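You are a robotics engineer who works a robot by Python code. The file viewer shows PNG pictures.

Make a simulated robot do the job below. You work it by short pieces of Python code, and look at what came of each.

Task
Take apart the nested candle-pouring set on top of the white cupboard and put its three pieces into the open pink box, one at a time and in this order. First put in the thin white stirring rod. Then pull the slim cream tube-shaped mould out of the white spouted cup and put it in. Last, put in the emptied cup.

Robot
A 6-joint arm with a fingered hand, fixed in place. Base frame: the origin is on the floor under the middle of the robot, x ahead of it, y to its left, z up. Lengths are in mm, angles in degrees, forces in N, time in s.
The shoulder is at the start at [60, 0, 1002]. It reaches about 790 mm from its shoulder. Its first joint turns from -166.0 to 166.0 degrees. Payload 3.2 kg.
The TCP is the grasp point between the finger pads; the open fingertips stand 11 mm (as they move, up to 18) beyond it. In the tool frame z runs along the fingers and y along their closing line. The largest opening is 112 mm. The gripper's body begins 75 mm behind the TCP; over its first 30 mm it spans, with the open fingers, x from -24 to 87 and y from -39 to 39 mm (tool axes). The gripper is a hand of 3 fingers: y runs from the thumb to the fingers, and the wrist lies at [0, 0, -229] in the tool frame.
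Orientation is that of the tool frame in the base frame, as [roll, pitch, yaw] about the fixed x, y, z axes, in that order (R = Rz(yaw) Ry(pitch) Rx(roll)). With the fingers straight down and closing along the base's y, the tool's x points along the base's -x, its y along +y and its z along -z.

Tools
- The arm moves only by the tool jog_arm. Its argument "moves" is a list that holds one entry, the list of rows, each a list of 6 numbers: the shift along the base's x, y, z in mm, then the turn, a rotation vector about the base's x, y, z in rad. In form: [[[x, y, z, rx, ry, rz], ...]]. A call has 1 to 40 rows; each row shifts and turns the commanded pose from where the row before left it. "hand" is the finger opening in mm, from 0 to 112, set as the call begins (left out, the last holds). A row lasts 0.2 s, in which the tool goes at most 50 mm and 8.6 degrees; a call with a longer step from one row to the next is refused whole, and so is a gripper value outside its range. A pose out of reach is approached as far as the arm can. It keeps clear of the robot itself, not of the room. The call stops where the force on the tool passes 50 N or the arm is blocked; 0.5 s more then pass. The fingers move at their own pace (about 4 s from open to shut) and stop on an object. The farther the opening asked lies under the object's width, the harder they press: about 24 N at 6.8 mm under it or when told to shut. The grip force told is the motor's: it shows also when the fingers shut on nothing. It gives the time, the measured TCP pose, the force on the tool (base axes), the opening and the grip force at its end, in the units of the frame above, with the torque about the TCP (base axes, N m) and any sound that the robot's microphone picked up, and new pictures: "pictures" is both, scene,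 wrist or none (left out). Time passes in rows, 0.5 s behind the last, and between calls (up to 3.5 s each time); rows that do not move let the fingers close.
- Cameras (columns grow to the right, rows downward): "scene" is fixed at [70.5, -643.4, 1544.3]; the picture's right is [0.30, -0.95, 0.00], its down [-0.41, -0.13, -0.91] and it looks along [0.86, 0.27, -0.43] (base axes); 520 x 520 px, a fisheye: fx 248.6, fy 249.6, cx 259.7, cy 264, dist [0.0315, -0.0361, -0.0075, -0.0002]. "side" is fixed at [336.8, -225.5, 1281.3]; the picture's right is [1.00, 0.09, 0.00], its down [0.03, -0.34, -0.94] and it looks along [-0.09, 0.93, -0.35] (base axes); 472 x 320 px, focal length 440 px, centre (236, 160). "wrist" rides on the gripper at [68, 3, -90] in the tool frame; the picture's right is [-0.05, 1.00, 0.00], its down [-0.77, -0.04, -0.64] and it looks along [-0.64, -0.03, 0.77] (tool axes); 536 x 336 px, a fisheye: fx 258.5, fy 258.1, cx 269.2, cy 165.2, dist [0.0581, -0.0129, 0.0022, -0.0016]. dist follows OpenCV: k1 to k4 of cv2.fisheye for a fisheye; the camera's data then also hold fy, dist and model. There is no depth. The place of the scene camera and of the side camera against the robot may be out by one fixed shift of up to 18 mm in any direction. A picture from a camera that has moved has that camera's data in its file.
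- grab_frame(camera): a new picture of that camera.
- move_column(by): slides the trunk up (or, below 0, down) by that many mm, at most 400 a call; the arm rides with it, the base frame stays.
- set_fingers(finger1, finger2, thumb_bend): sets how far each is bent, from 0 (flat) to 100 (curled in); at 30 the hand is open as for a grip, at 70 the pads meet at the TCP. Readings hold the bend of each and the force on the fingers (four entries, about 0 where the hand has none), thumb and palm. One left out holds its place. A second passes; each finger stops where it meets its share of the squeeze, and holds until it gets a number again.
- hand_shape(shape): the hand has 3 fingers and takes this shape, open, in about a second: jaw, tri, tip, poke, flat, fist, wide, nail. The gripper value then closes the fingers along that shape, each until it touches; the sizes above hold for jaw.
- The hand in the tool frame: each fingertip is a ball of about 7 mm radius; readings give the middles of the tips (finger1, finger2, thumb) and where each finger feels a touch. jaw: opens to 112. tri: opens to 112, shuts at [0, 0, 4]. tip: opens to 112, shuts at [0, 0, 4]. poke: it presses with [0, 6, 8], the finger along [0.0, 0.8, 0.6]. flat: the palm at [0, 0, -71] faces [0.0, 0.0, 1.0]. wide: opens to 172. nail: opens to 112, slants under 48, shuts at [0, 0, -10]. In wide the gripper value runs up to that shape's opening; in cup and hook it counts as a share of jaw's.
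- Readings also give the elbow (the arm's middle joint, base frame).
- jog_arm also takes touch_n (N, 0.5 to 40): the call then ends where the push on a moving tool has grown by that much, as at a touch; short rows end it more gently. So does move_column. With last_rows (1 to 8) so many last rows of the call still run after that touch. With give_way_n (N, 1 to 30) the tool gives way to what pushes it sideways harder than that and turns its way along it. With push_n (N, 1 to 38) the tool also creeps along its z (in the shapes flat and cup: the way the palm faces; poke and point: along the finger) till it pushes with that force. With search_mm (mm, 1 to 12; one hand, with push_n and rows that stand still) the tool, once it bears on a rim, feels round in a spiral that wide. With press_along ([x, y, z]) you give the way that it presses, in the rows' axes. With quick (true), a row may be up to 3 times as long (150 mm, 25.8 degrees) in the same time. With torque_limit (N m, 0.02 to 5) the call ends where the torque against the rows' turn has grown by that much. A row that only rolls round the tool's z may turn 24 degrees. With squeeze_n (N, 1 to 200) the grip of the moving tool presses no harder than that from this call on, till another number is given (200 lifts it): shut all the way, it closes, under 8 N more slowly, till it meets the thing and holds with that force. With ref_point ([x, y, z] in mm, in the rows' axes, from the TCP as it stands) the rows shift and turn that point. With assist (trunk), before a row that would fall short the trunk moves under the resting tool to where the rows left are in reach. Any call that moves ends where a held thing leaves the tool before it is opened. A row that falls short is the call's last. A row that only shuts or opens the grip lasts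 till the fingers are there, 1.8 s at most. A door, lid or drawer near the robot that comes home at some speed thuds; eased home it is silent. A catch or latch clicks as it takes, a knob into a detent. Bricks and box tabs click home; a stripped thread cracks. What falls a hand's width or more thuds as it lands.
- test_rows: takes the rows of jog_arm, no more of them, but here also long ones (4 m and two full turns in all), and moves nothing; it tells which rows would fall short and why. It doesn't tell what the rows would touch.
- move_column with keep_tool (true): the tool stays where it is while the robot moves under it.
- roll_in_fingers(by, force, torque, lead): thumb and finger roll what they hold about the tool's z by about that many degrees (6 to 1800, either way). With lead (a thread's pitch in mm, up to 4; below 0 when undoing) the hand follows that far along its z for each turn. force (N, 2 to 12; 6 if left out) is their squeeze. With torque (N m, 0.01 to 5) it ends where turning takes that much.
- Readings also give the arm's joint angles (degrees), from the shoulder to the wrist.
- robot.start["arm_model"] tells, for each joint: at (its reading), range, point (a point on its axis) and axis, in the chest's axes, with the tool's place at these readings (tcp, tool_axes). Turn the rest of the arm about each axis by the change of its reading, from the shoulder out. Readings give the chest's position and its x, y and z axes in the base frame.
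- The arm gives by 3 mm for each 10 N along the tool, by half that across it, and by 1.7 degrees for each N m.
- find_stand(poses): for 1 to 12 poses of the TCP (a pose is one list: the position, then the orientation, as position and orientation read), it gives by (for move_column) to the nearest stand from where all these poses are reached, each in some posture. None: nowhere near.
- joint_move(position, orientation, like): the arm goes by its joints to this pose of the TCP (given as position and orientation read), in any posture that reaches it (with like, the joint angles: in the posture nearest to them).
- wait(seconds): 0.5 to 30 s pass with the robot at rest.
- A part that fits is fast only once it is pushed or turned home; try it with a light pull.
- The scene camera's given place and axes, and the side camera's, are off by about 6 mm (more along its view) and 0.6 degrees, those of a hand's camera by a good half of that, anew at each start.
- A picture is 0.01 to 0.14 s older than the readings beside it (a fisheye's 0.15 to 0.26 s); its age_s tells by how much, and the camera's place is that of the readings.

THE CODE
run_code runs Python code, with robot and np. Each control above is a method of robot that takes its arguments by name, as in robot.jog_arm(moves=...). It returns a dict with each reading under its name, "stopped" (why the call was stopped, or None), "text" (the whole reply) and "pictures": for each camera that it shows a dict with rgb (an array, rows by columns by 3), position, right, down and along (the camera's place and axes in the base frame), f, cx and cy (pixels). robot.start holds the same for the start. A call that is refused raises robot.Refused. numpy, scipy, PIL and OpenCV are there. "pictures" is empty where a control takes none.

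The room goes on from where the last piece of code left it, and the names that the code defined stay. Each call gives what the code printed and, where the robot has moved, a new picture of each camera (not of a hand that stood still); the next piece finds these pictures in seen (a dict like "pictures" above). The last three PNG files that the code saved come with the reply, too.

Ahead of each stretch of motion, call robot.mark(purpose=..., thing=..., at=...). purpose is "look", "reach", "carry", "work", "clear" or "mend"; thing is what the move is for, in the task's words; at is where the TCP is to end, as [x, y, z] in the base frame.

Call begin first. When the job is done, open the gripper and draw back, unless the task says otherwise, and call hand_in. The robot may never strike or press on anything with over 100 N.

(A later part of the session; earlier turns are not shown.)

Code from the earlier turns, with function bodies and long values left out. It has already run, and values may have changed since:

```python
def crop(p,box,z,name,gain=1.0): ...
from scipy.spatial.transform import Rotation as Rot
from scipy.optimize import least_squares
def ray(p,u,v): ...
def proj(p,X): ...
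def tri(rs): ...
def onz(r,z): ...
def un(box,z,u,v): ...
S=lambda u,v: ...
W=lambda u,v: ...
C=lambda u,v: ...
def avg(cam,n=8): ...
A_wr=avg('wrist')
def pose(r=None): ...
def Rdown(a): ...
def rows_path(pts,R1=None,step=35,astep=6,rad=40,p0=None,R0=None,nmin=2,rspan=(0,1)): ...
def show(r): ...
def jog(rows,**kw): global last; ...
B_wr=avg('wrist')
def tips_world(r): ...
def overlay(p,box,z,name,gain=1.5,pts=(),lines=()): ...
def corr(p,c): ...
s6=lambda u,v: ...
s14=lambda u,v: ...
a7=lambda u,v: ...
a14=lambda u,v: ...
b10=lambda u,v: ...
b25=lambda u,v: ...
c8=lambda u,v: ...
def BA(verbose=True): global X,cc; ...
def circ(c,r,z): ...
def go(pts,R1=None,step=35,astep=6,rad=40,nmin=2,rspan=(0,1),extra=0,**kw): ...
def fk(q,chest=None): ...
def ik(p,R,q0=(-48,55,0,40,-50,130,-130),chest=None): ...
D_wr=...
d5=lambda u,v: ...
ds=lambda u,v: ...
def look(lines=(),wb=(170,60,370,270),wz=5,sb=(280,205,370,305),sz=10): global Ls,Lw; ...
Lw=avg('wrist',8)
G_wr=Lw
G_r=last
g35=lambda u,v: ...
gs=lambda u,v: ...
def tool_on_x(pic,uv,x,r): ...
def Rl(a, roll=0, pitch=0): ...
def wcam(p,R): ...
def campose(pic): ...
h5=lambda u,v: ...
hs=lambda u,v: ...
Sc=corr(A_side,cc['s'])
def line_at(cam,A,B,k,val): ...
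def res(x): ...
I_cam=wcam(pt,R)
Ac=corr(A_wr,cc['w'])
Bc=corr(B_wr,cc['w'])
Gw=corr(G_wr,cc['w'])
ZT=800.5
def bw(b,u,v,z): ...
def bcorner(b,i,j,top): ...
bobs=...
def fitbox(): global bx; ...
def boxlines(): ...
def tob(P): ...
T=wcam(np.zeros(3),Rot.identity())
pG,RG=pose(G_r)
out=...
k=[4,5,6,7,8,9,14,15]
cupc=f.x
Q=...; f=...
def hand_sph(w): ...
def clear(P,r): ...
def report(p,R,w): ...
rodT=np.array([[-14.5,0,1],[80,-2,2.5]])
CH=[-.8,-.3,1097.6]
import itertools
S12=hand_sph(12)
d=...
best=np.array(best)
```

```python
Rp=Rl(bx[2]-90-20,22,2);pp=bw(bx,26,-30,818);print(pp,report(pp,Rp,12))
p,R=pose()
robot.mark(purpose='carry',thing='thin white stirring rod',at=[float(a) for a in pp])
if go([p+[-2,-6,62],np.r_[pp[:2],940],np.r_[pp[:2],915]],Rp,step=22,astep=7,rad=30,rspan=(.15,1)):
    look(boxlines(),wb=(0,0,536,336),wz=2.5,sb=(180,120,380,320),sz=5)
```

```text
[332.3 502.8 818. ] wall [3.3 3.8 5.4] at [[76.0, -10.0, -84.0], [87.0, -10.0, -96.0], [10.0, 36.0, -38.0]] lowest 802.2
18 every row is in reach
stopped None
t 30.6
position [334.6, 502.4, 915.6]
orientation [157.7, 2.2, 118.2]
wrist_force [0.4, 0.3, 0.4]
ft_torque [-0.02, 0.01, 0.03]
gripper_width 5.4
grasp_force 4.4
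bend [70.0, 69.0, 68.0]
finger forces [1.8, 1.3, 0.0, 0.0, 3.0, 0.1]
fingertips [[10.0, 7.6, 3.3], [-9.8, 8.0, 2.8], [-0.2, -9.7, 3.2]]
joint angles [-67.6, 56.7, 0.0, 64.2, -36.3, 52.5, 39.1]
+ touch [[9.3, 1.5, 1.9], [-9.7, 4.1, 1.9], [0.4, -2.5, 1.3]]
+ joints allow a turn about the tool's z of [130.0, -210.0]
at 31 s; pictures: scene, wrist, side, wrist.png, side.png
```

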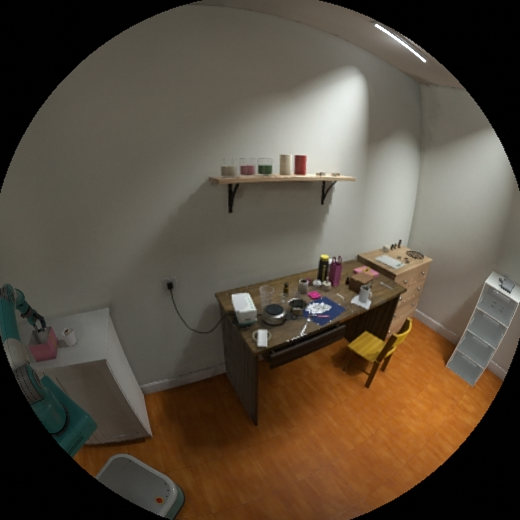

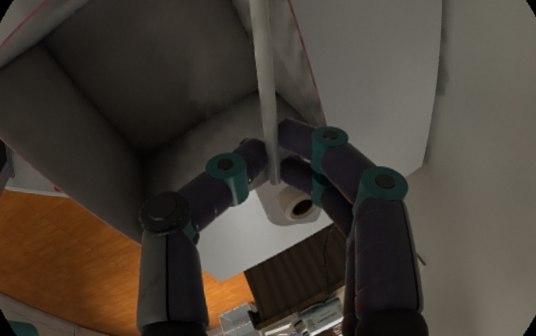

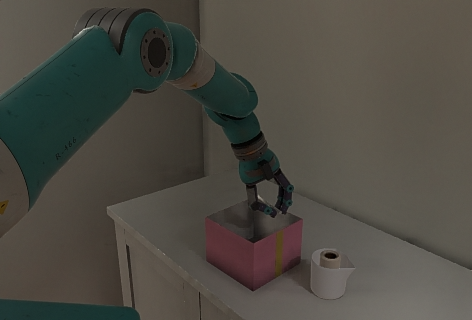

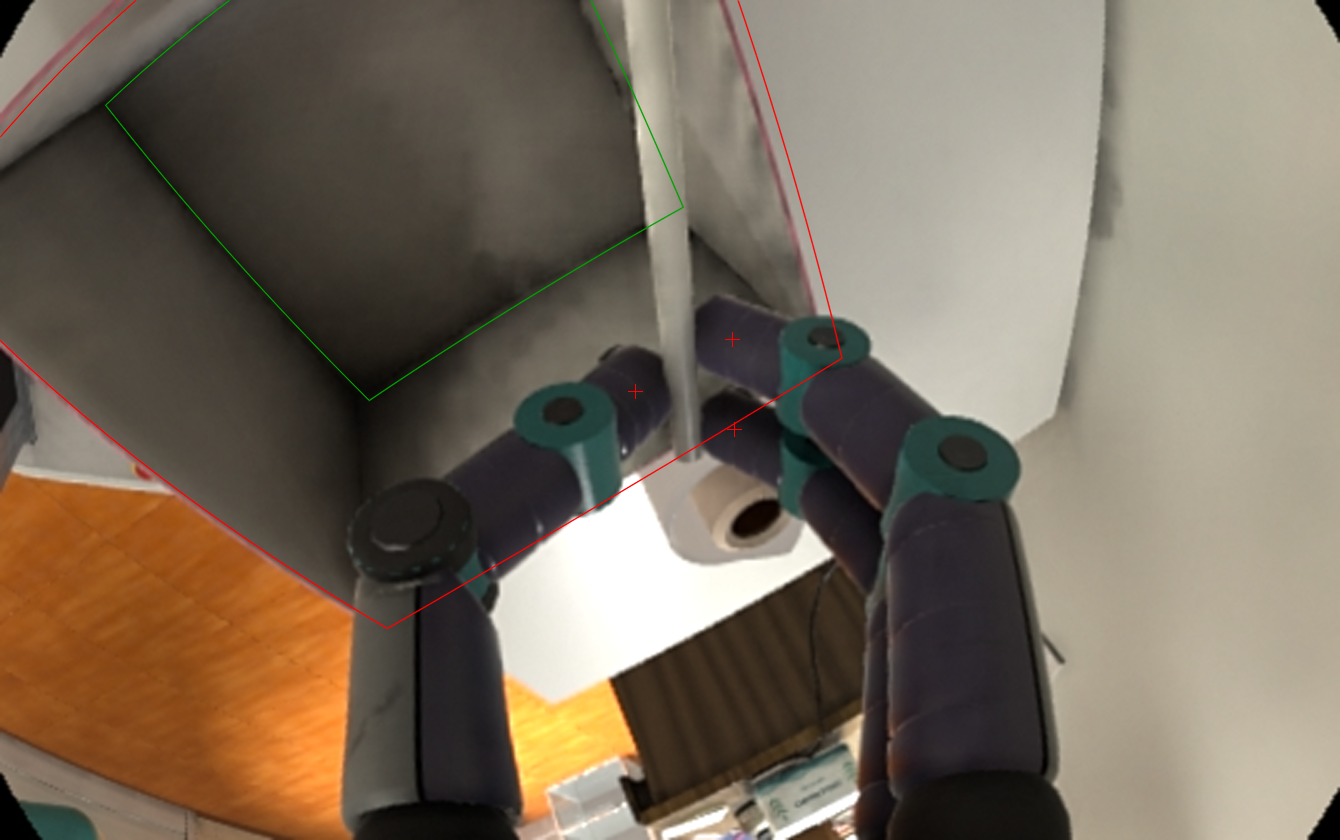

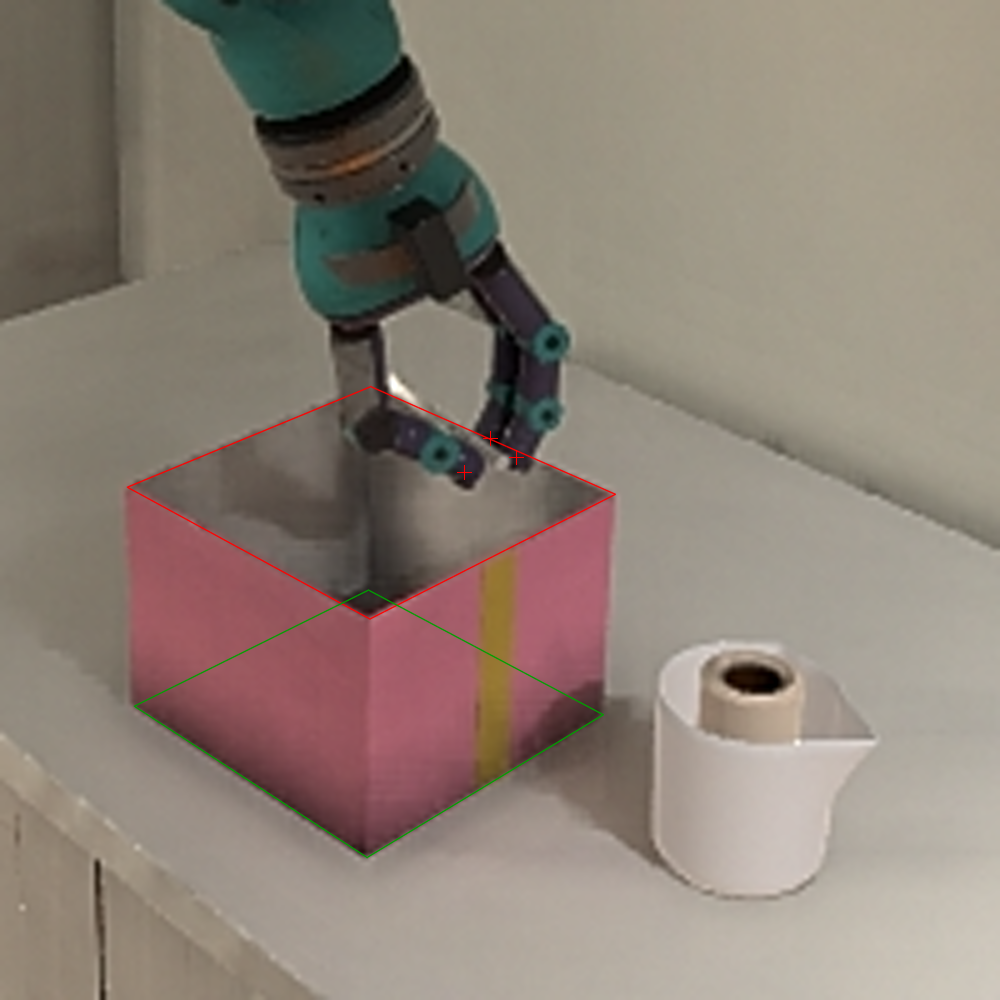

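```python
def bestpose():
    p,R=pose();p2,R2=campose(Lw);return (p+p2)/2,Rot.concatenate([R,R2]).mean()
pt,R=bestpose();Jc=wcam(pt,R);print(pt,tob(pt),pose()[0],campose(Lw)[0])
edges={'far':[(722,0),(760,110),(790,215),(815,315)],'left':[(0,117),(60,55),(118,0)],'near':[(0,347),(200,515),(350,616)],'right':[(622,483),(670,455),(540,535)]}
for k,v in edges.items(): print(k,tob(np.array([onz(ray(Jc,*b25(*u)),897) for u in v]))[:,:2].tolist().__class__ and np.round(tob(np.array([onz(ray(Jc,*b25(*u)),897) for u in v]))[:,:2],1).tolist())
for u in [(105,105),(362,392),(630,95),(585,5),(520,298)]: print(tob(onz(ray(Jc,*b25(*u)),802)))
j5=lambda u,v:un((180,120),5,u,v)
o,d=ray(Sc,*j5(395,383));o=R.inv().apply(o-pt);d=R.inv().apply(d);print('rod free end',o+d*(80-o[0])/d[0])
for nm,uv,x in [('f2 mid',(552,343),-19.5),('f2 dist',(543,415),-19),('t dist',(440,455),-10),('t mid',(376,431),-11),('box low',(447,298),-40)]:
    o,d=ray(Sc,*j5(*uv));o=R.inv().apply(o-pt);d=R.inv().apply(d);print(nm,o+d*(x-o[0])/d[0])
crop(Lw,(0,0,536,336),2.5,'wrist.png',1.8)
```

```text
[334.  503.  915.2] [[ 27.2 -31.2 915.2]] [334.6 502.4 915.6] [333.4 503.5 914.8]
far [[62.7, 20.3], [62.8, -0.2], [62.3, -22.9], [61.5, -49.5]]
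left [[-36.8, 66.2], [-23.4, 65.9], [-12.0, 65.9]]
near [[-66.7, 41.6], [-67.5, -9.0], [-68.3, -55.8]]
right [[5.7, -64.1], [18.5, -64.3], [-17.5, -65.2]]
[[-64.8  64.  802. ]]
[[-64.2 -60.9 802. ]]
[[ 63.6 -20.4 802. ]]
[[ 62.6  11.1 802. ]]
[[  0.8 -63.6 802. ]]
rod free end [80.   1.2  4.3]
f2 mid [-19.5  34.6 -37.3]
f2 dist [-19.   21.4 -12.5]
t dist [-10.  -17.8 -15.2]
t mid [-11.  -36.2 -39. ]
box low [-40.   -1.7 -88. ]
at 31 s; pictures: wrist.png
```

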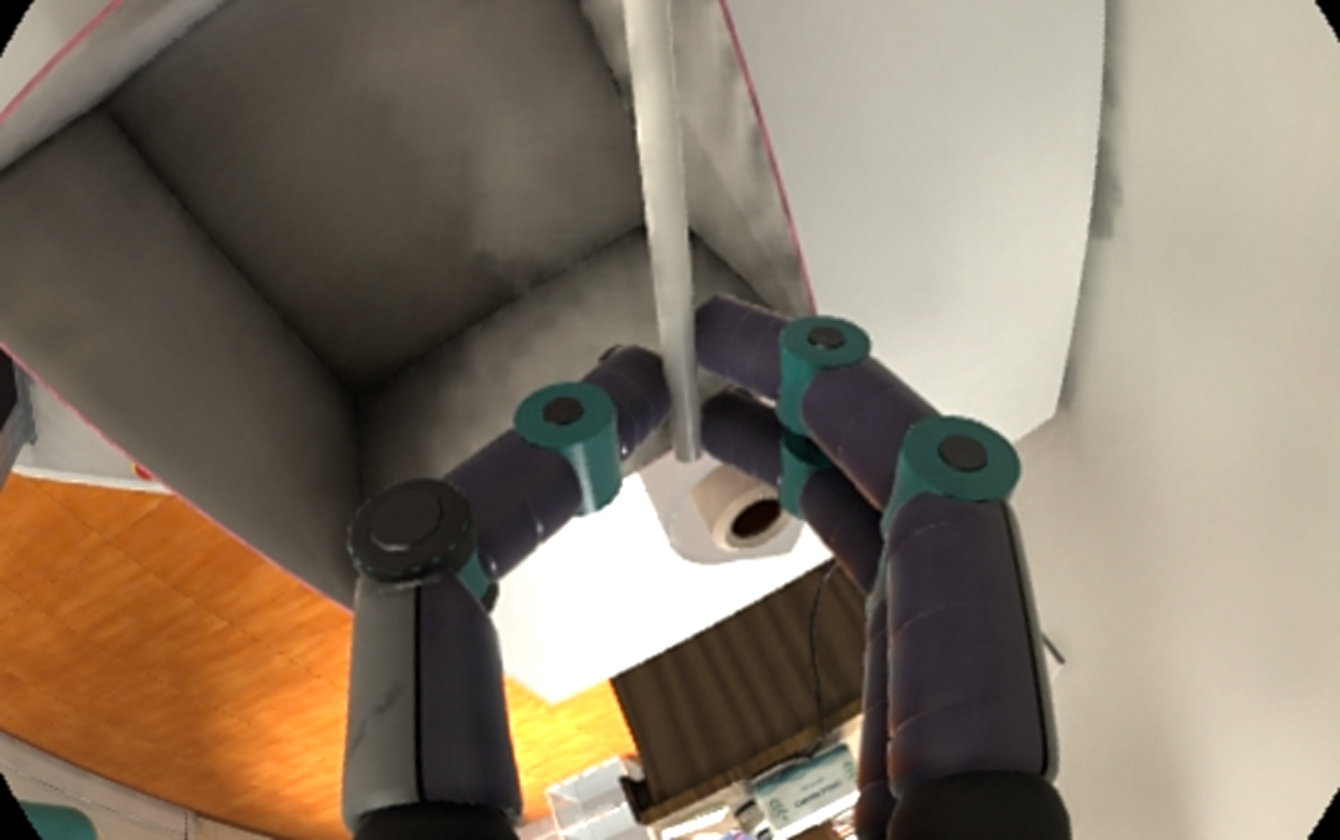

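```python
bx[:2]=bw(bx,-2.0,0.7,0)[:2];bx[2]-=0.5
pp=bw(bx,25.5,-31,819);print(pp,report(pp,R,12),tob(pp+R.apply([[-14.5,0,1],[80,1,4]])))
p=pose()[0];dl=pp-pt
robot.mark(purpose='carry',thing='thin white stirring rod',at=[float(a) for a in pp])
if go([p+[dl[0],dl[1],-14],p+dl],step=9,rad=6,touch_n=2):
    look(boxlines(),wb=(0,0,536,336),wz=2.5,sb=(180,120,380,320),sz=5)
```

```text
[330.9 500.4 819. ] wall [3.5 4.  6.1] at [[87.0, -10.0, -96.0], [76.0, -10.0, -84.0], [10.0, 36.0, -38.0]] lowest 803.1 [[ 21.  -44.8 818.6]
 [ 54.4  43.4 812.5]]
17 every row is in reach
stopped None
t 35.5
position [330.0, 501.9, 820.1]
orientation [157.7, 2.2, 118.1]
wrist_force [0.3, -0.2, -0.6]
ft_torque [0.03, -0.01, 0.01]
gripper_width 6.2
grasp_force 5.0
bend [70.0, 69.0, 68.0]
finger forces [1.6, 1.4, 0.0, 0.1, 3.3, 0.0]
fingertips [[10.0, 7.6, 3.3], [-9.8, 8.0, 2.8], [0.0, -8.2, 2.4]]
joint angles [-67.9, 67.6, 0.0, 63.9, -38.3, 41.3, 49.5]
+ touch [[8.7, 2.5, 1.5], [-9.9, 3.2, 2.1], [-0.3, -3.3, 0.7]]
+ joints allow a turn about the tool's z of [120.0, -220.0]
at 36 s; pictures: scene, wrist, side, wrist.png, side.png
```

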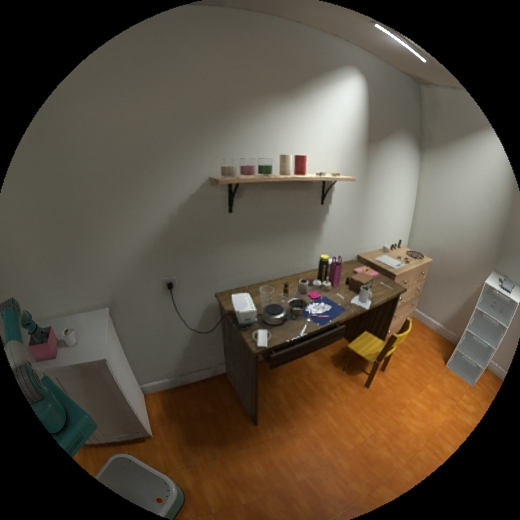

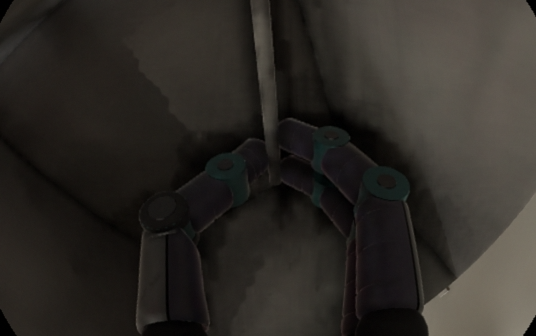

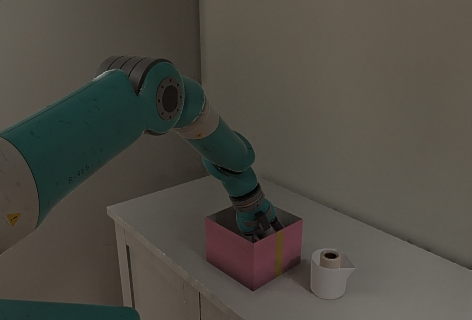

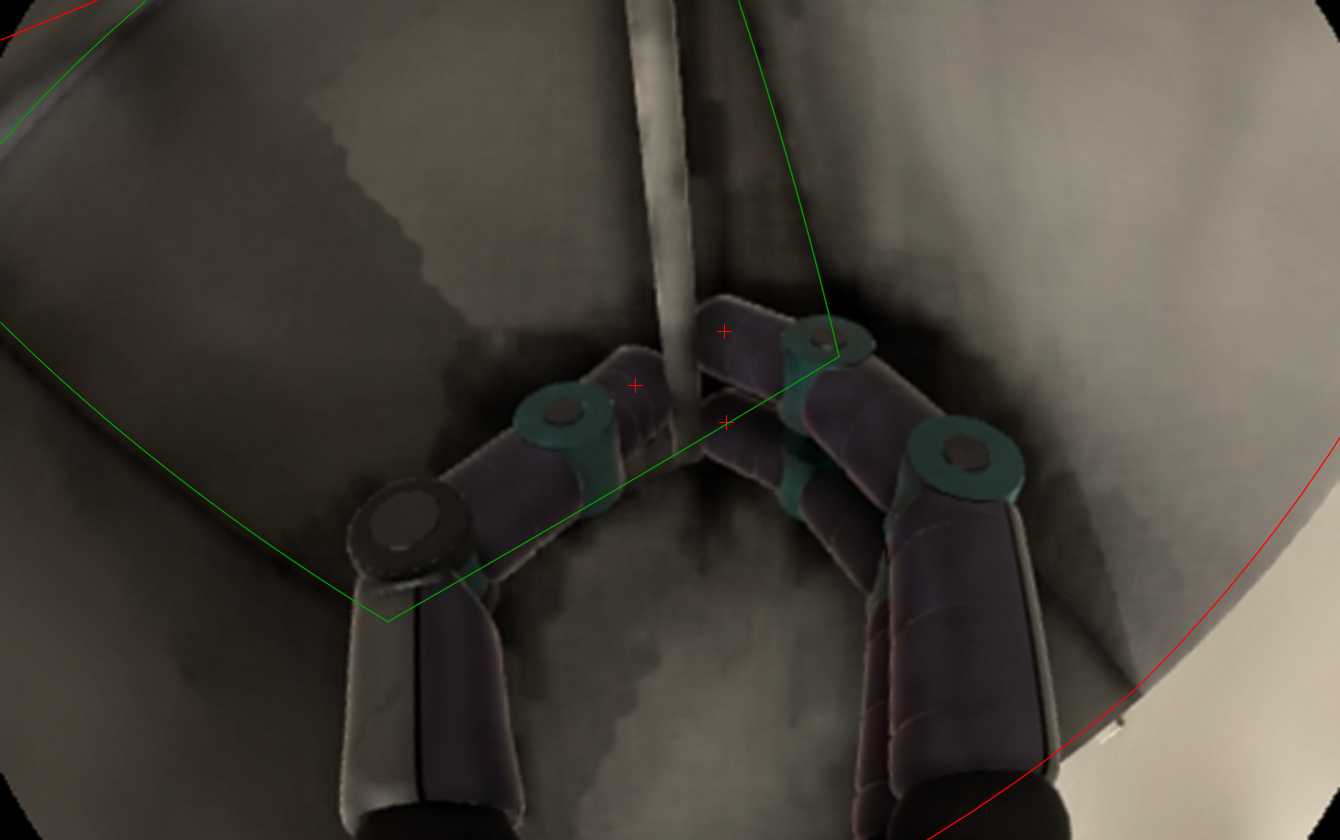

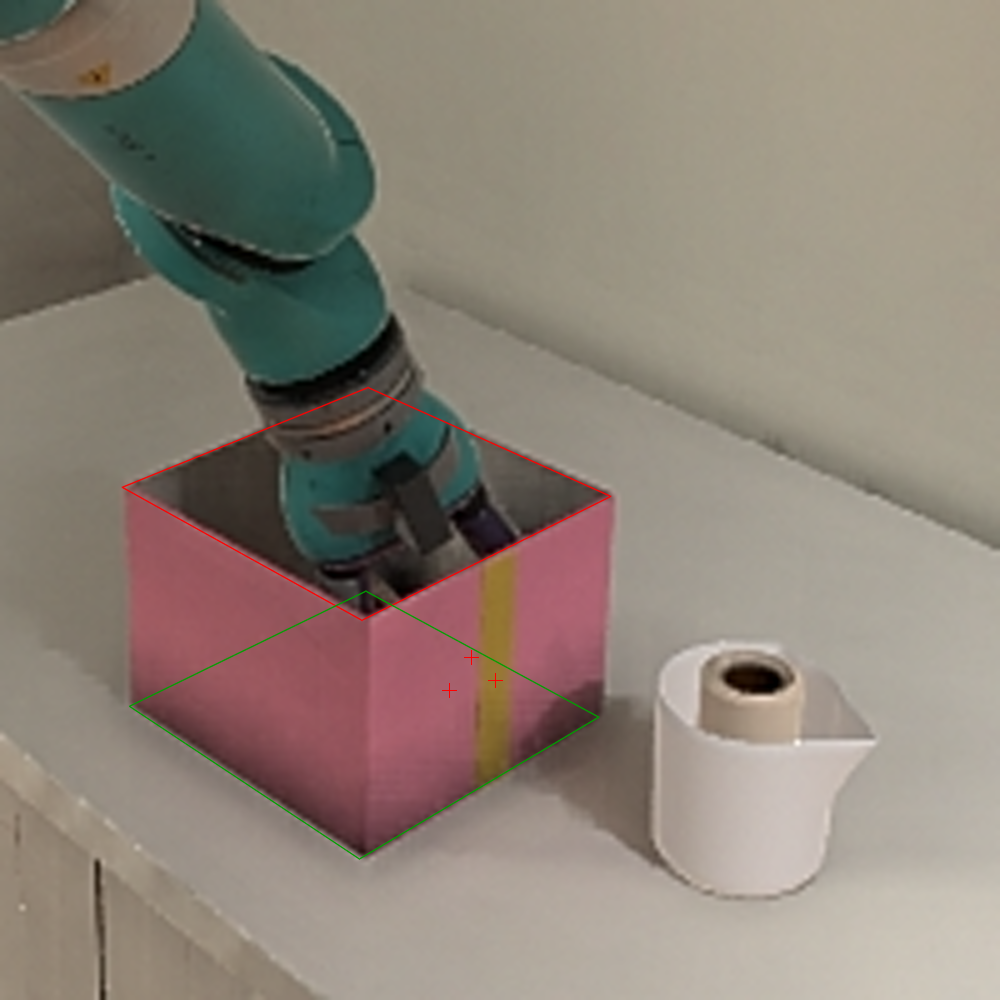

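```python
robot.mark(purpose='clear',thing='thin white stirring rod',at=[float(a) for a in pose()[0]])
jog([[0.]*6]*2,hand=16)
Lw=avg('wrist',5)
overlay(corr(Lw,cc['w']),(0,0,536,336),2.5,'wrist.png',2.2,lines=boxlines())
Ls=avg('side',8);K_side=Ls
crop(Ls,(300,235,364,305),14,'side.png',1.8)
```

```text
stopped None
t 36.9
position [330.6, 500.7, 822.3]
orientation [157.7, 2.2, 118.1]
wrist_force [0.9, 0.4, 1.2]
ft_torque [-0.03, 0.01, -0.03]
gripper_width 15.1
grasp_force 0.0
bend [64.0, 65.0, 65.0]
finger forces [0.0, 0.0, 0.0, 0.1, 1.3, 0.0]
fingertips [[10.7, 15.3, 5.0], [-10.0, 14.2, 4.1], [-1.0, -14.3, 2.6]]
joint angles [-67.9, 67.4, 0.0, 64.0, -38.3, 41.3, 49.6]
+ mean force [0.22, -0.13, 0.23]
+ touch [None, None, [5.7, -16.7, 12.1]]
+ joints allow a turn about the tool's z of [120.0, -220.0]
at 37 s; pictures: scene, wrist, side, wrist.png, side.png
```

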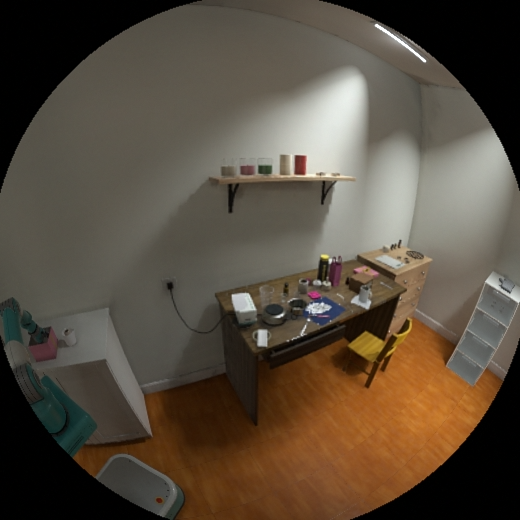

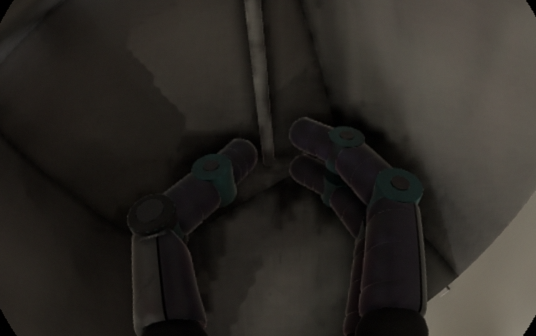

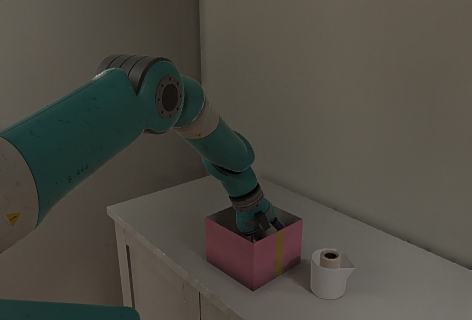

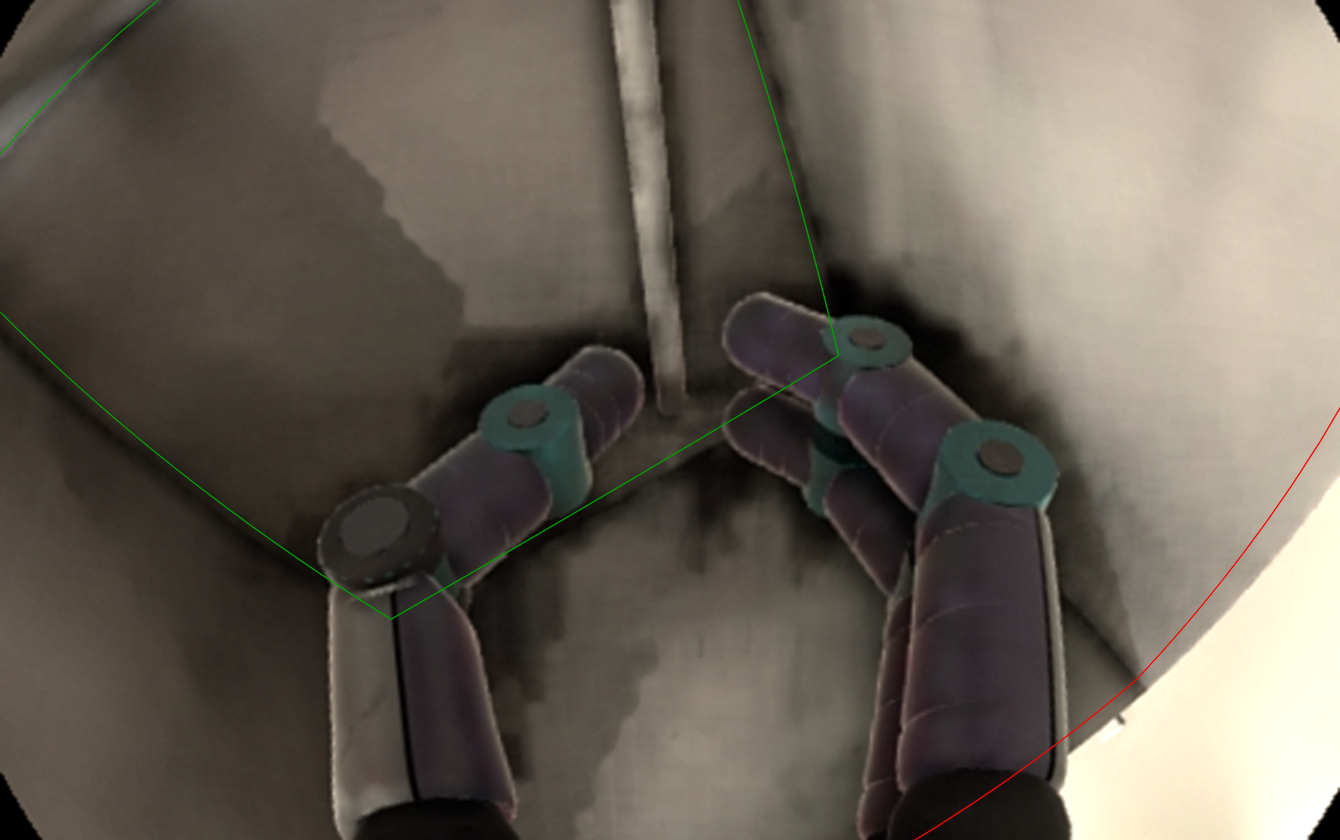

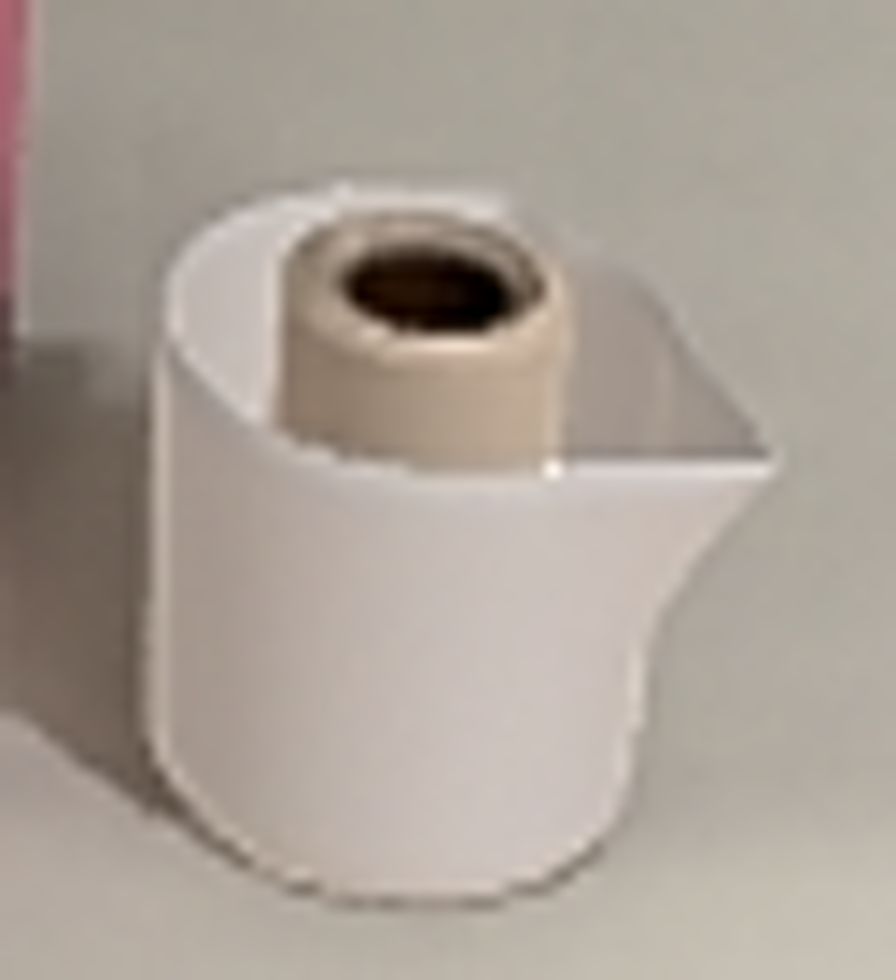

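```python
pt,R=bestpose();Kc=wcam(pt,R);print(pt,pt+R.apply([5.7,-16.7,12.1]))
ZF=803.3
a_=onz(ray(Kc,*b25(672,408)),ZF+2.8);b_=onz(ray(Kc,*b25(632,0)),ZF+2.8);e=(b_-a_)/np.linalg.norm(b_-a_)
rodW=np.array([a_,a_+95*e]);rodB=tob(rodW)[:,:2];print(rodB)
def segd(P,A,B):
    P=np.atleast_2d(P);t=np.clip((P-A)@(B-A)/((B-A)@(B-A)),0,1);return np.linalg.norm(P-A-t[:,None]*(B-A),axis=1)
# mould: TCP about 67 over the floor
Sm=hand_sph(41);out=[]
for u,v,yaw in itertools.product(range(-20,0,2),range(-44,-30,1),(-20,-10,0,10,20)):
    R_=Rl(bx[2]-90+yaw,0,4);c_=bw(bx,u,v,ZF+63);p_=c_-R_.apply([0,1.1,4])
    d,z=clear(p_+R_.apply(Sm[:,:3]),Sm[:,3]);out.append((d.min(),u,v,yaw,segd([u,v],*rodB)[0]-20.5))
out=np.array(out);o=out[out[:,0]>3];print(o[np.argsort(o[:,1]*.4+o[:,2])[:8]])
Sq=hand_sph(68);out=[]
for u,v,yaw,roll in itertools.product(range(-8,9,2),(20,25),(-20,-10,0,10,20,30),(0,3)):
    R_=Rl(bx[2]-90+yaw,roll,0);c_=bw(bx,u,v,ZF+54);p_=c_-R_.apply([0,.7,4])
    d,z=clear(p_+R_.apply(Sq[:,:3]),Sq[:,3]);out.append((d.min(),u,v,yaw,roll,segd([u,v],*rodB)[0]-34.5))
out=np.array(out);print(out[np.argsort(-out[:,0])[:14]])
```

```text
[330.1 501.6 821.8] [318.1 501.  804.1]
[[ 22.9 -47.5]
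 [ 51.2  43.2]]
[[  3.7 -12.  -44.   10.   14.6]
 [  5.  -10.  -44.   10.   12.6]
 [  3.7 -12.  -43.   10.   14.7]
 [  5.   -8.  -44.   10.   10.6]
 [  5.4 -10.  -43.   10.   12.7]
 [  3.5 -12.  -42.    0.   14.9]
 [  3.7 -12.  -42.   10.   14.9]
 [  5.   -6.  -44.   10.    8.7]]
[[  8.7   0.   25.  -20.    0.    9. ]
 [  8.7   0.   20.  -20.    0.    7.5]
 [  8.7   0.   20.   20.    0.    7.5]
 [  7.7   2.   20.    0.    0.    5.6]
 [  7.7   2.   25.    0.    0.    7.1]
 [  7.6   2.   25.  -20.    3.    7.1]
 [  7.6   2.   20.  -20.    3.    5.6]
 [  7.6   2.   20.   20.    3.    5.6]
 [  7.    2.   20.   20.    0.    5.6]
 [  7.    2.   20.  -20.    0.    5.6]
 [  7.    2.   25.  -20.    0.    7.1]
 [  6.9  -2.   25.  -20.    0.   10.9]
 [  6.9  -2.   20.  -20.    0.    9.4]
 [  6.9  -2.   20.   20.    0.    9.4]]
at 37 s; pictures: none, as the robot has not moved
```

```python
p,R=pose();up=bw(bx,18,-30,900)
mc=np.array([429.0,428.5,865.5]);Rm=Rl(57,0,4)
tm_=mc-Rm.apply([0,2.0,4.2]);pre=tm_+[0,0,24]
r1=rows_path([up],step=30);r2=rows_path([up+[0,0,40],pre+[0,0,45],pre],Rm,step=30,astep=8,p0=up,R0=R,rspan=(.05,.9))
print(len(r1),len(r2),robot.test_rows(moves=[r1+r2])['text'],ik(pre,Rm,chest=CH))
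robot.mark(purpose='clear',thing='thin white stirring rod',at=[float(a) for a in up])
if go([up],step=30):
    robot.mark(purpose='reach',thing='slim cream tube-shaped mould',at=[float(a) for a in tm_])
    if go([up+[0,0,42],pre+[0,0,45],pre],Rm,step=30,astep=8,rad=25,rspan=(.03,.95),hand=41):
        look([circ(mc,17.7,868),circ(cupc,32,865)],wb=(150,50,400,250),wz=4.5,sb=(285,205,375,305))
```

```text
4 27 every row is in reach
fingertips at the last pose, as now bent (base frame): [[412.0, 427.0, 885.0], [424.0, 443.0, 888.0], [442.0, 419.0, 888.0]] (array([ -48.8,   70.7,    0. ,   35.8,  -23. ,   82.4, -122. ]), 0.0)
4 every row is in reach
stopped None
t 38.0
position [325.5, 495.7, 896.6]
orientation [157.7, 2.2, 118.1]
wrist_force [0.9, -0.1, 1.1]
ft_torque [-0.03, 0.03, 0.01]
gripper_width 15.7
grasp_force 0.1
bend [64.0, 64.0, 64.0]
finger forces [0.1, 0.0, 0.1, 0.1, 0.1, 0.0]
fingertips [[10.7, 15.3, 5.0], [-9.4, 13.3, 5.5], [0.7, -15.7, 3.4]]
joint angles [-68.2, 56.6, 0.0, 69.0, -36.9, 47.6, 43.9]
+ joints allow a turn about the tool's z of [130.0, -210.0]
25 every row is in reach
stopped None
t 43.8
position [430.4, 427.1, 892.4]
orientation [-179.8, 4.1, -123.0]
wrist_force [-0.3, 0.5, 0.7]
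ft_torque [-0.01, 0.02, 0.01]
gripper_width 40.1
grasp_force 0.1
bend [56.0, 55.0, 56.0]
finger forces [0.0, 0.0, 0.0, 0.1, 0.0, 0.0]
fingertips [[10.1, 27.8, 4.8], [-9.8, 26.9, 4.6], [-0.1, -27.0, 4.1]]
joint angles [-49.0, 69.9, 0.0, 37.6, -22.6, 81.0, -121.4]
+ joints allow a turn about the tool's z of [290.0, -50.0]
at 44 s; pictures: scene, wrist, side, wrist.png, side.png
```

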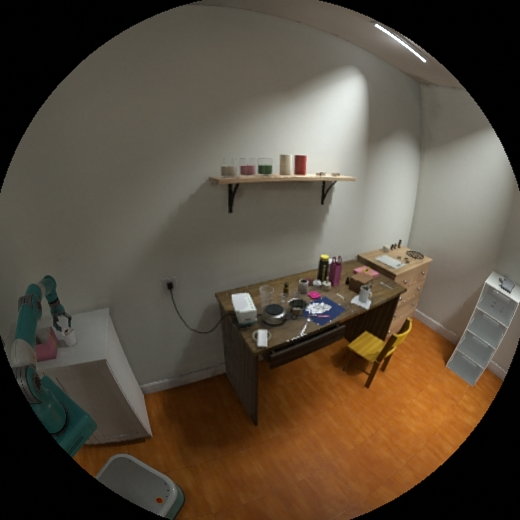

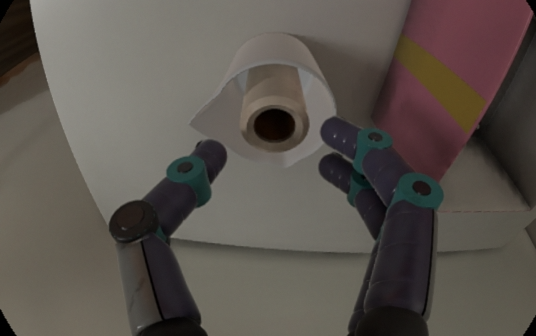

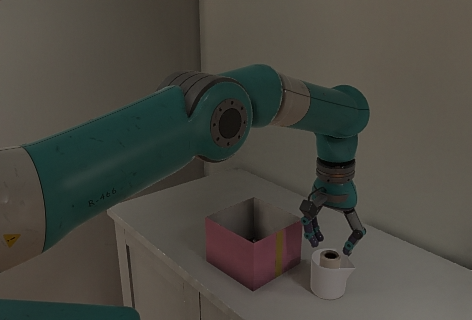

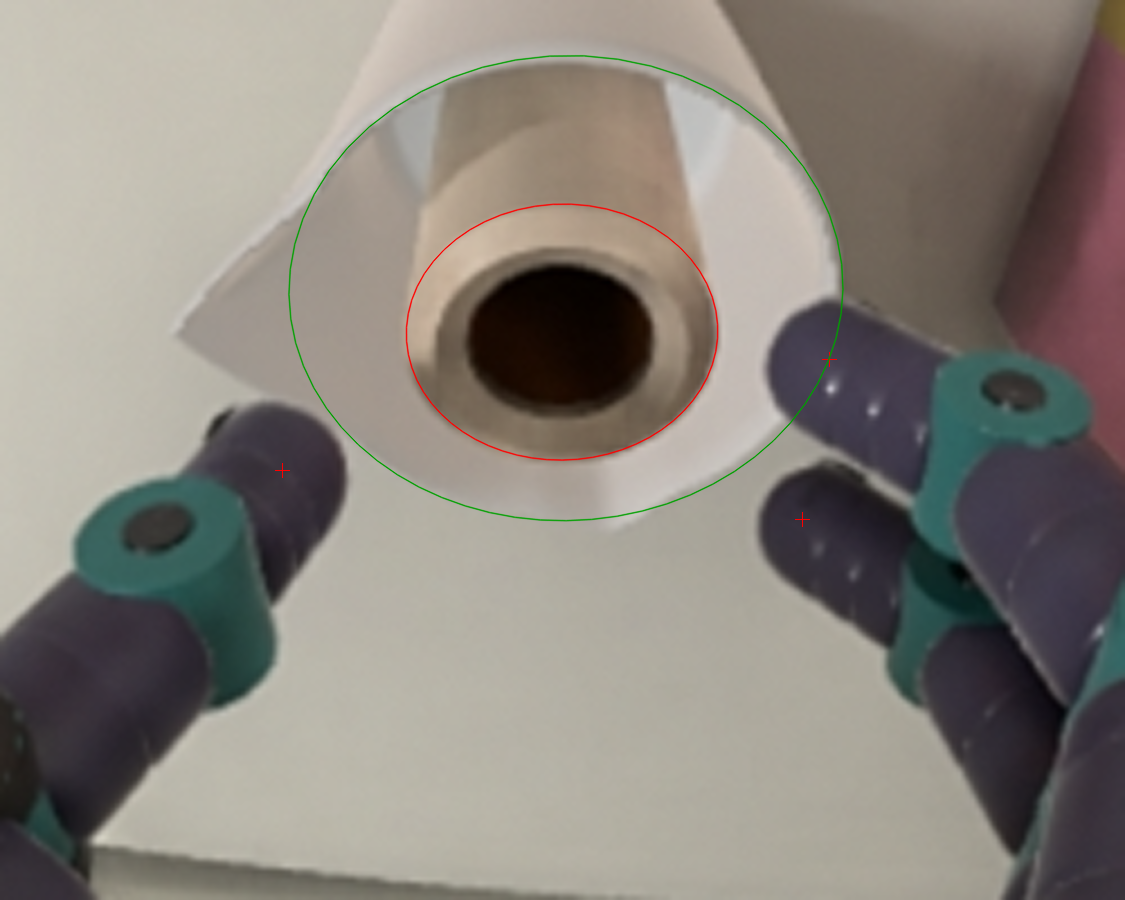

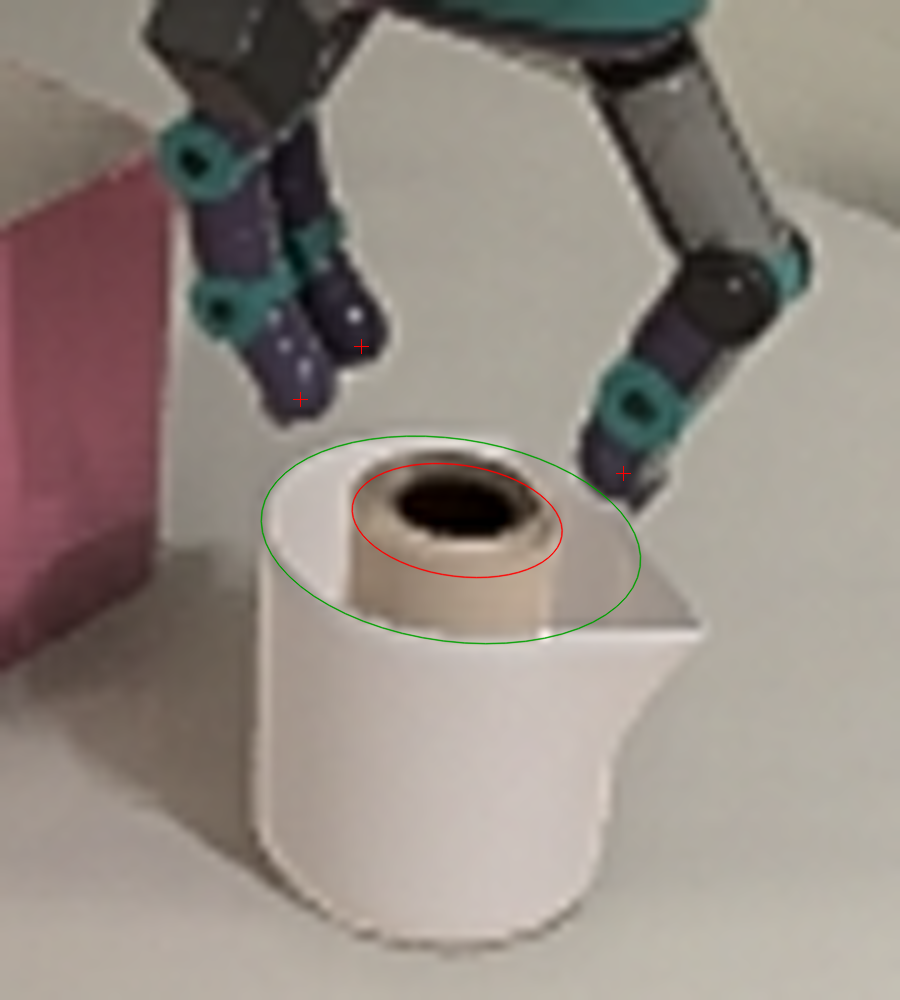

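```python
p,R=pose();pt,R=bestpose()
m45=lambda u,v:un((150,50),4.5,u,v);ms=lambda u,v:un((285,205),10,u,v)
outl=[(404,335),(718,335),(560,461),(440,415),(680,418)]
def res(x):
    Wc=wcam(x,R);Q=np.array([onz(ray(Wc,*m45(*u)),869) for u in outl])
    return np.r_[(x-pt)/.9,(proj(Sc,x+R.apply([10,27,4.5]))[0]-ms(297,385))/.5,(proj(Sc,x+R.apply([-10,27,4.5]))[0]-ms(352,329))/.5,(np.hypot(*(Q[:,:2]-mc[:2]).T)-17.7)/.5]
f=least_squares(res,pt);print(pt,f.x,f.fun);pt=f.x
ty=R.apply([0,1,0]);zo=R.apply([0,0,4.4])
w1=np.r_[mc[:2],872]-1.8*ty-zo;w2=np.r_[mc[:2],865.3]-4.5*ty-zo;print(w1,w2)
robot.mark(purpose='reach',thing='slim cream tube-shaped mould',at=[float(a) for a in w2])
d1=w1-pt;d2=w2-w1
rows=[list(map(float,np.r_[d1*k,0,0,0])) for k in (.2,.27,.25,.17,.11)]+[list(map(float,np.r_[d2/6,0,0,0]))]*6
jog(rows,hand=37,touch_n=1.5)
look([circ(mc,17.7,868),circ(cupc,32,865)],wb=(150,50,400,250),wz=4.5,sb=(285,205,375,305));print(bestpose()[0])
```

```text
[429.6 427.  892.6] [428.8 427.1 893.6] [-0.8  0.1  1.1 -0.2  1.5  0.   1.8  0.3  0.1  0.4  0.3  0.8]
[430.3 427.3 876.4] [432.6 425.8 869.7]
stopped stopped in row 10: the force on the tool changed by as much as was asked; the commanded pose now lies on the row's line, as far along as the tool got
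t 46.4
position [432.7, 426.6, 874.9]
orientation [-179.7, 4.1, -123.0]
wrist_force [-0.2, -0.2, 1.0]
ft_torque [-0.05, 0.01, -0.03]
gripper_width 36.8
grasp_force 0.2
bend [57.0, 57.0, 57.0]
finger forces [0.1, 0.1, 0.0, 0.0, 1.0, 0.0]
fingertips [[10.1, 25.3, 5.0], [-9.9, 25.4, 4.8], [-0.6, -25.6, 3.7]]
joint angles [-48.7, 72.3, 0.0, 36.8, -21.9, 79.0, -120.9]
+ touch [None, None, [-0.4, -25.4, 10.1]]
+ joints allow a turn about the tool's z of [290.0, -50.0]
+ stopped in row 10 the force on the tool changed by as much as was asked; the commanded pose now lies on the row's line, as far along as the tool got
[432.8 426.5 874.3]
at 46 s; pictures: scene, wrist, side, wrist.png, side.png
```

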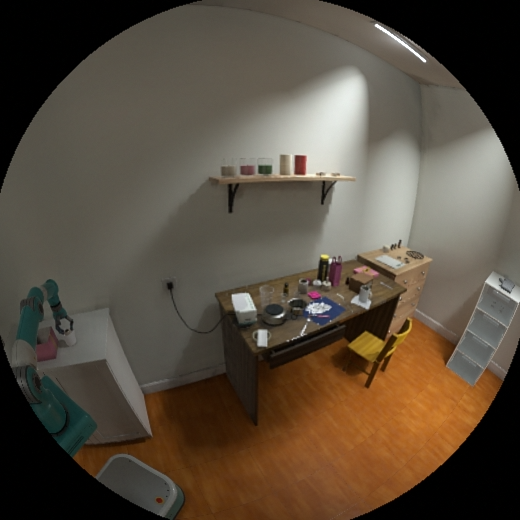

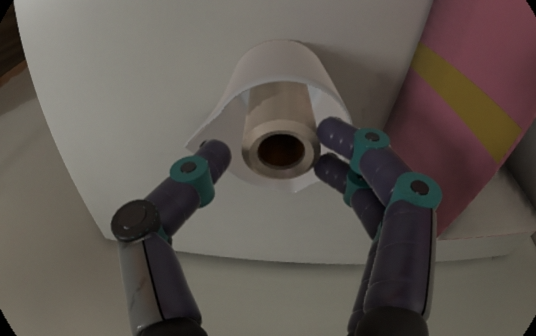

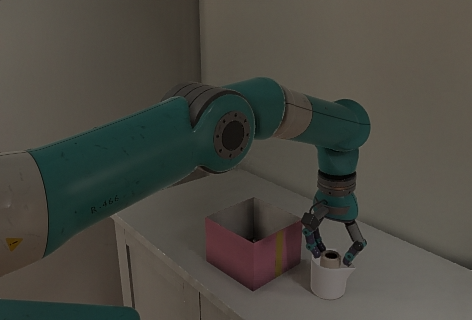

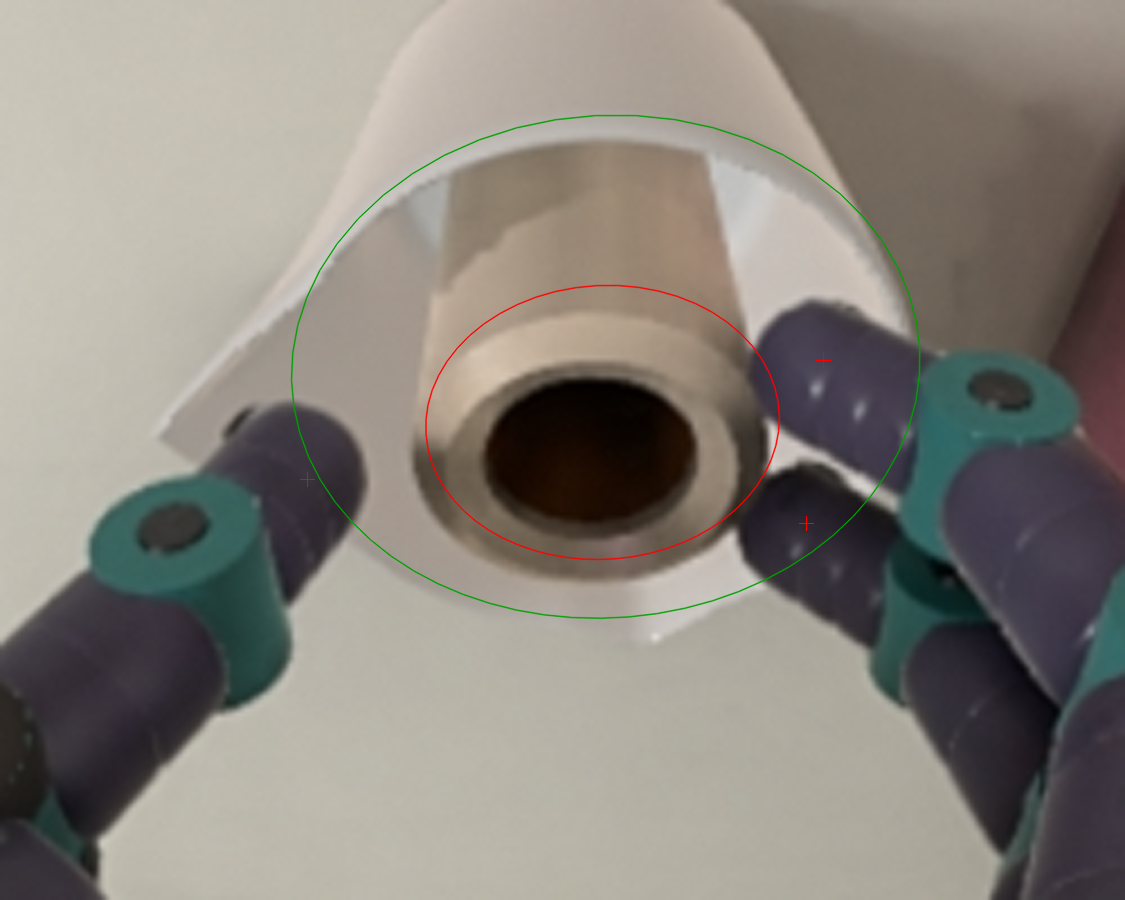

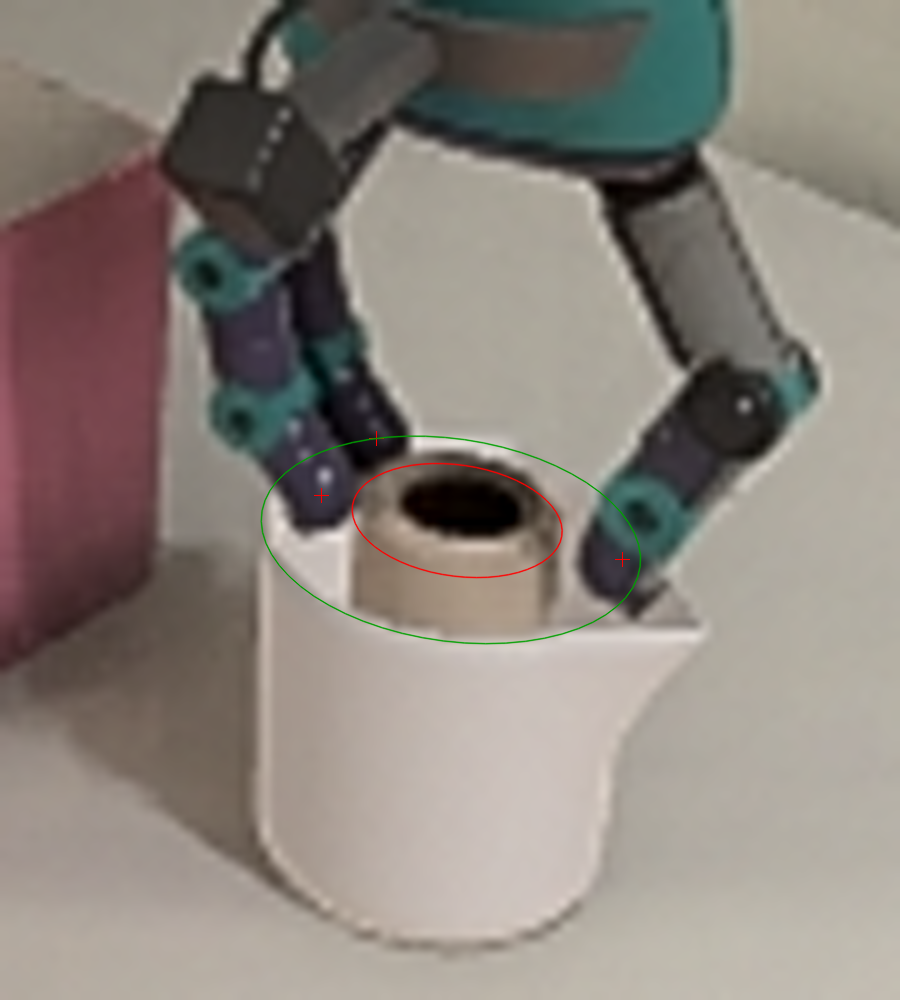

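```python
np.set_printoptions(precision=2,suppress=True)
T=wcam(np.zeros(3),Rot.identity());pt,R=bestpose();Mw=wcam(pt,R)
for nm,uv,x in [('f1',(815,364),10),('f2',(795,526),-10),('th',(294,476),0),('top',(591,455),0)]:
    o,d=ray(T,*m45(*uv));print(nm,o+d*(x-o[0])/d[0])
for z in (866,868,870,872,874):
    for nm,pts_ in [('chamf',[(600,311),(413,450),(768,455),(595,581),(470,355),(720,350),(465,540)]),('top',[(447,455),(738,460),(592,361),(590,541)])]:
        Q=np.array([onz(ray(Mw,*m45(*u)),z) for u in pts_])
        f=least_squares(lambda x:np.hypot(Q[:,0]-x[0],Q[:,1]-x[1])-x[2],[428,428,20]);print(z,nm,f.x,R.inv().apply(np.r_[f.x[:2],z]-pt))
print(tri([ray(Mw,*m45(591,455)),ray(Sc,*ms(462,505))]))
print('tips',pt+R.apply([[10,25.3,4.8],[-10,25.3,4.8],[0,-25.6,3.7]]),'touch',pt+R.apply([-.4,-25.4,10.1]))
crop(Ls,(305,238,360,275),18,'side.png',1.8)
```

```text
f1 [10.   24.67  3.16]
f2 [-10.    24.47   3.22]
th [  0.   -26.35   1.98]
top [0.   3.26 3.45]
866 chamf [432.64 432.61  18.5 ] [-4.43  3.54  8.64]
866 top [432.37 432.36  13.83] [-4.08  3.63  8.61]
868 chamf [431.72 431.15  18.1 ] [-2.85  3.5   6.52]
868 top [431.47 430.9   13.53] [-2.51  3.58  6.5 ]
870 chamf [430.81 429.68  17.7 ] [-1.28  3.46  4.4 ]
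870 top [430.56 429.44  13.23] [-0.94  3.54  4.38]
872 chamf [429.89 428.21  17.3 ] [0.3  3.42 2.28]
872 top [429.65 427.98  12.93] [0.63 3.5  2.26]
874 chamf [428.98 426.75  16.9 ] [1.88 3.38 0.16]
874 top [428.74 426.52  12.63] [2.2  3.46 0.14]
(array([429.92, 428.18, 871.05]), [np.float64(0.21679329160005215), np.float64(0.21679329160019595)])
tips [[406.39 432.18 868.7 ]
 [417.26 448.9  870.15]
 [454.45 412.73 870.72]] touch [454.77 413.55 864.36]
at 46 s; pictures: side.png
```

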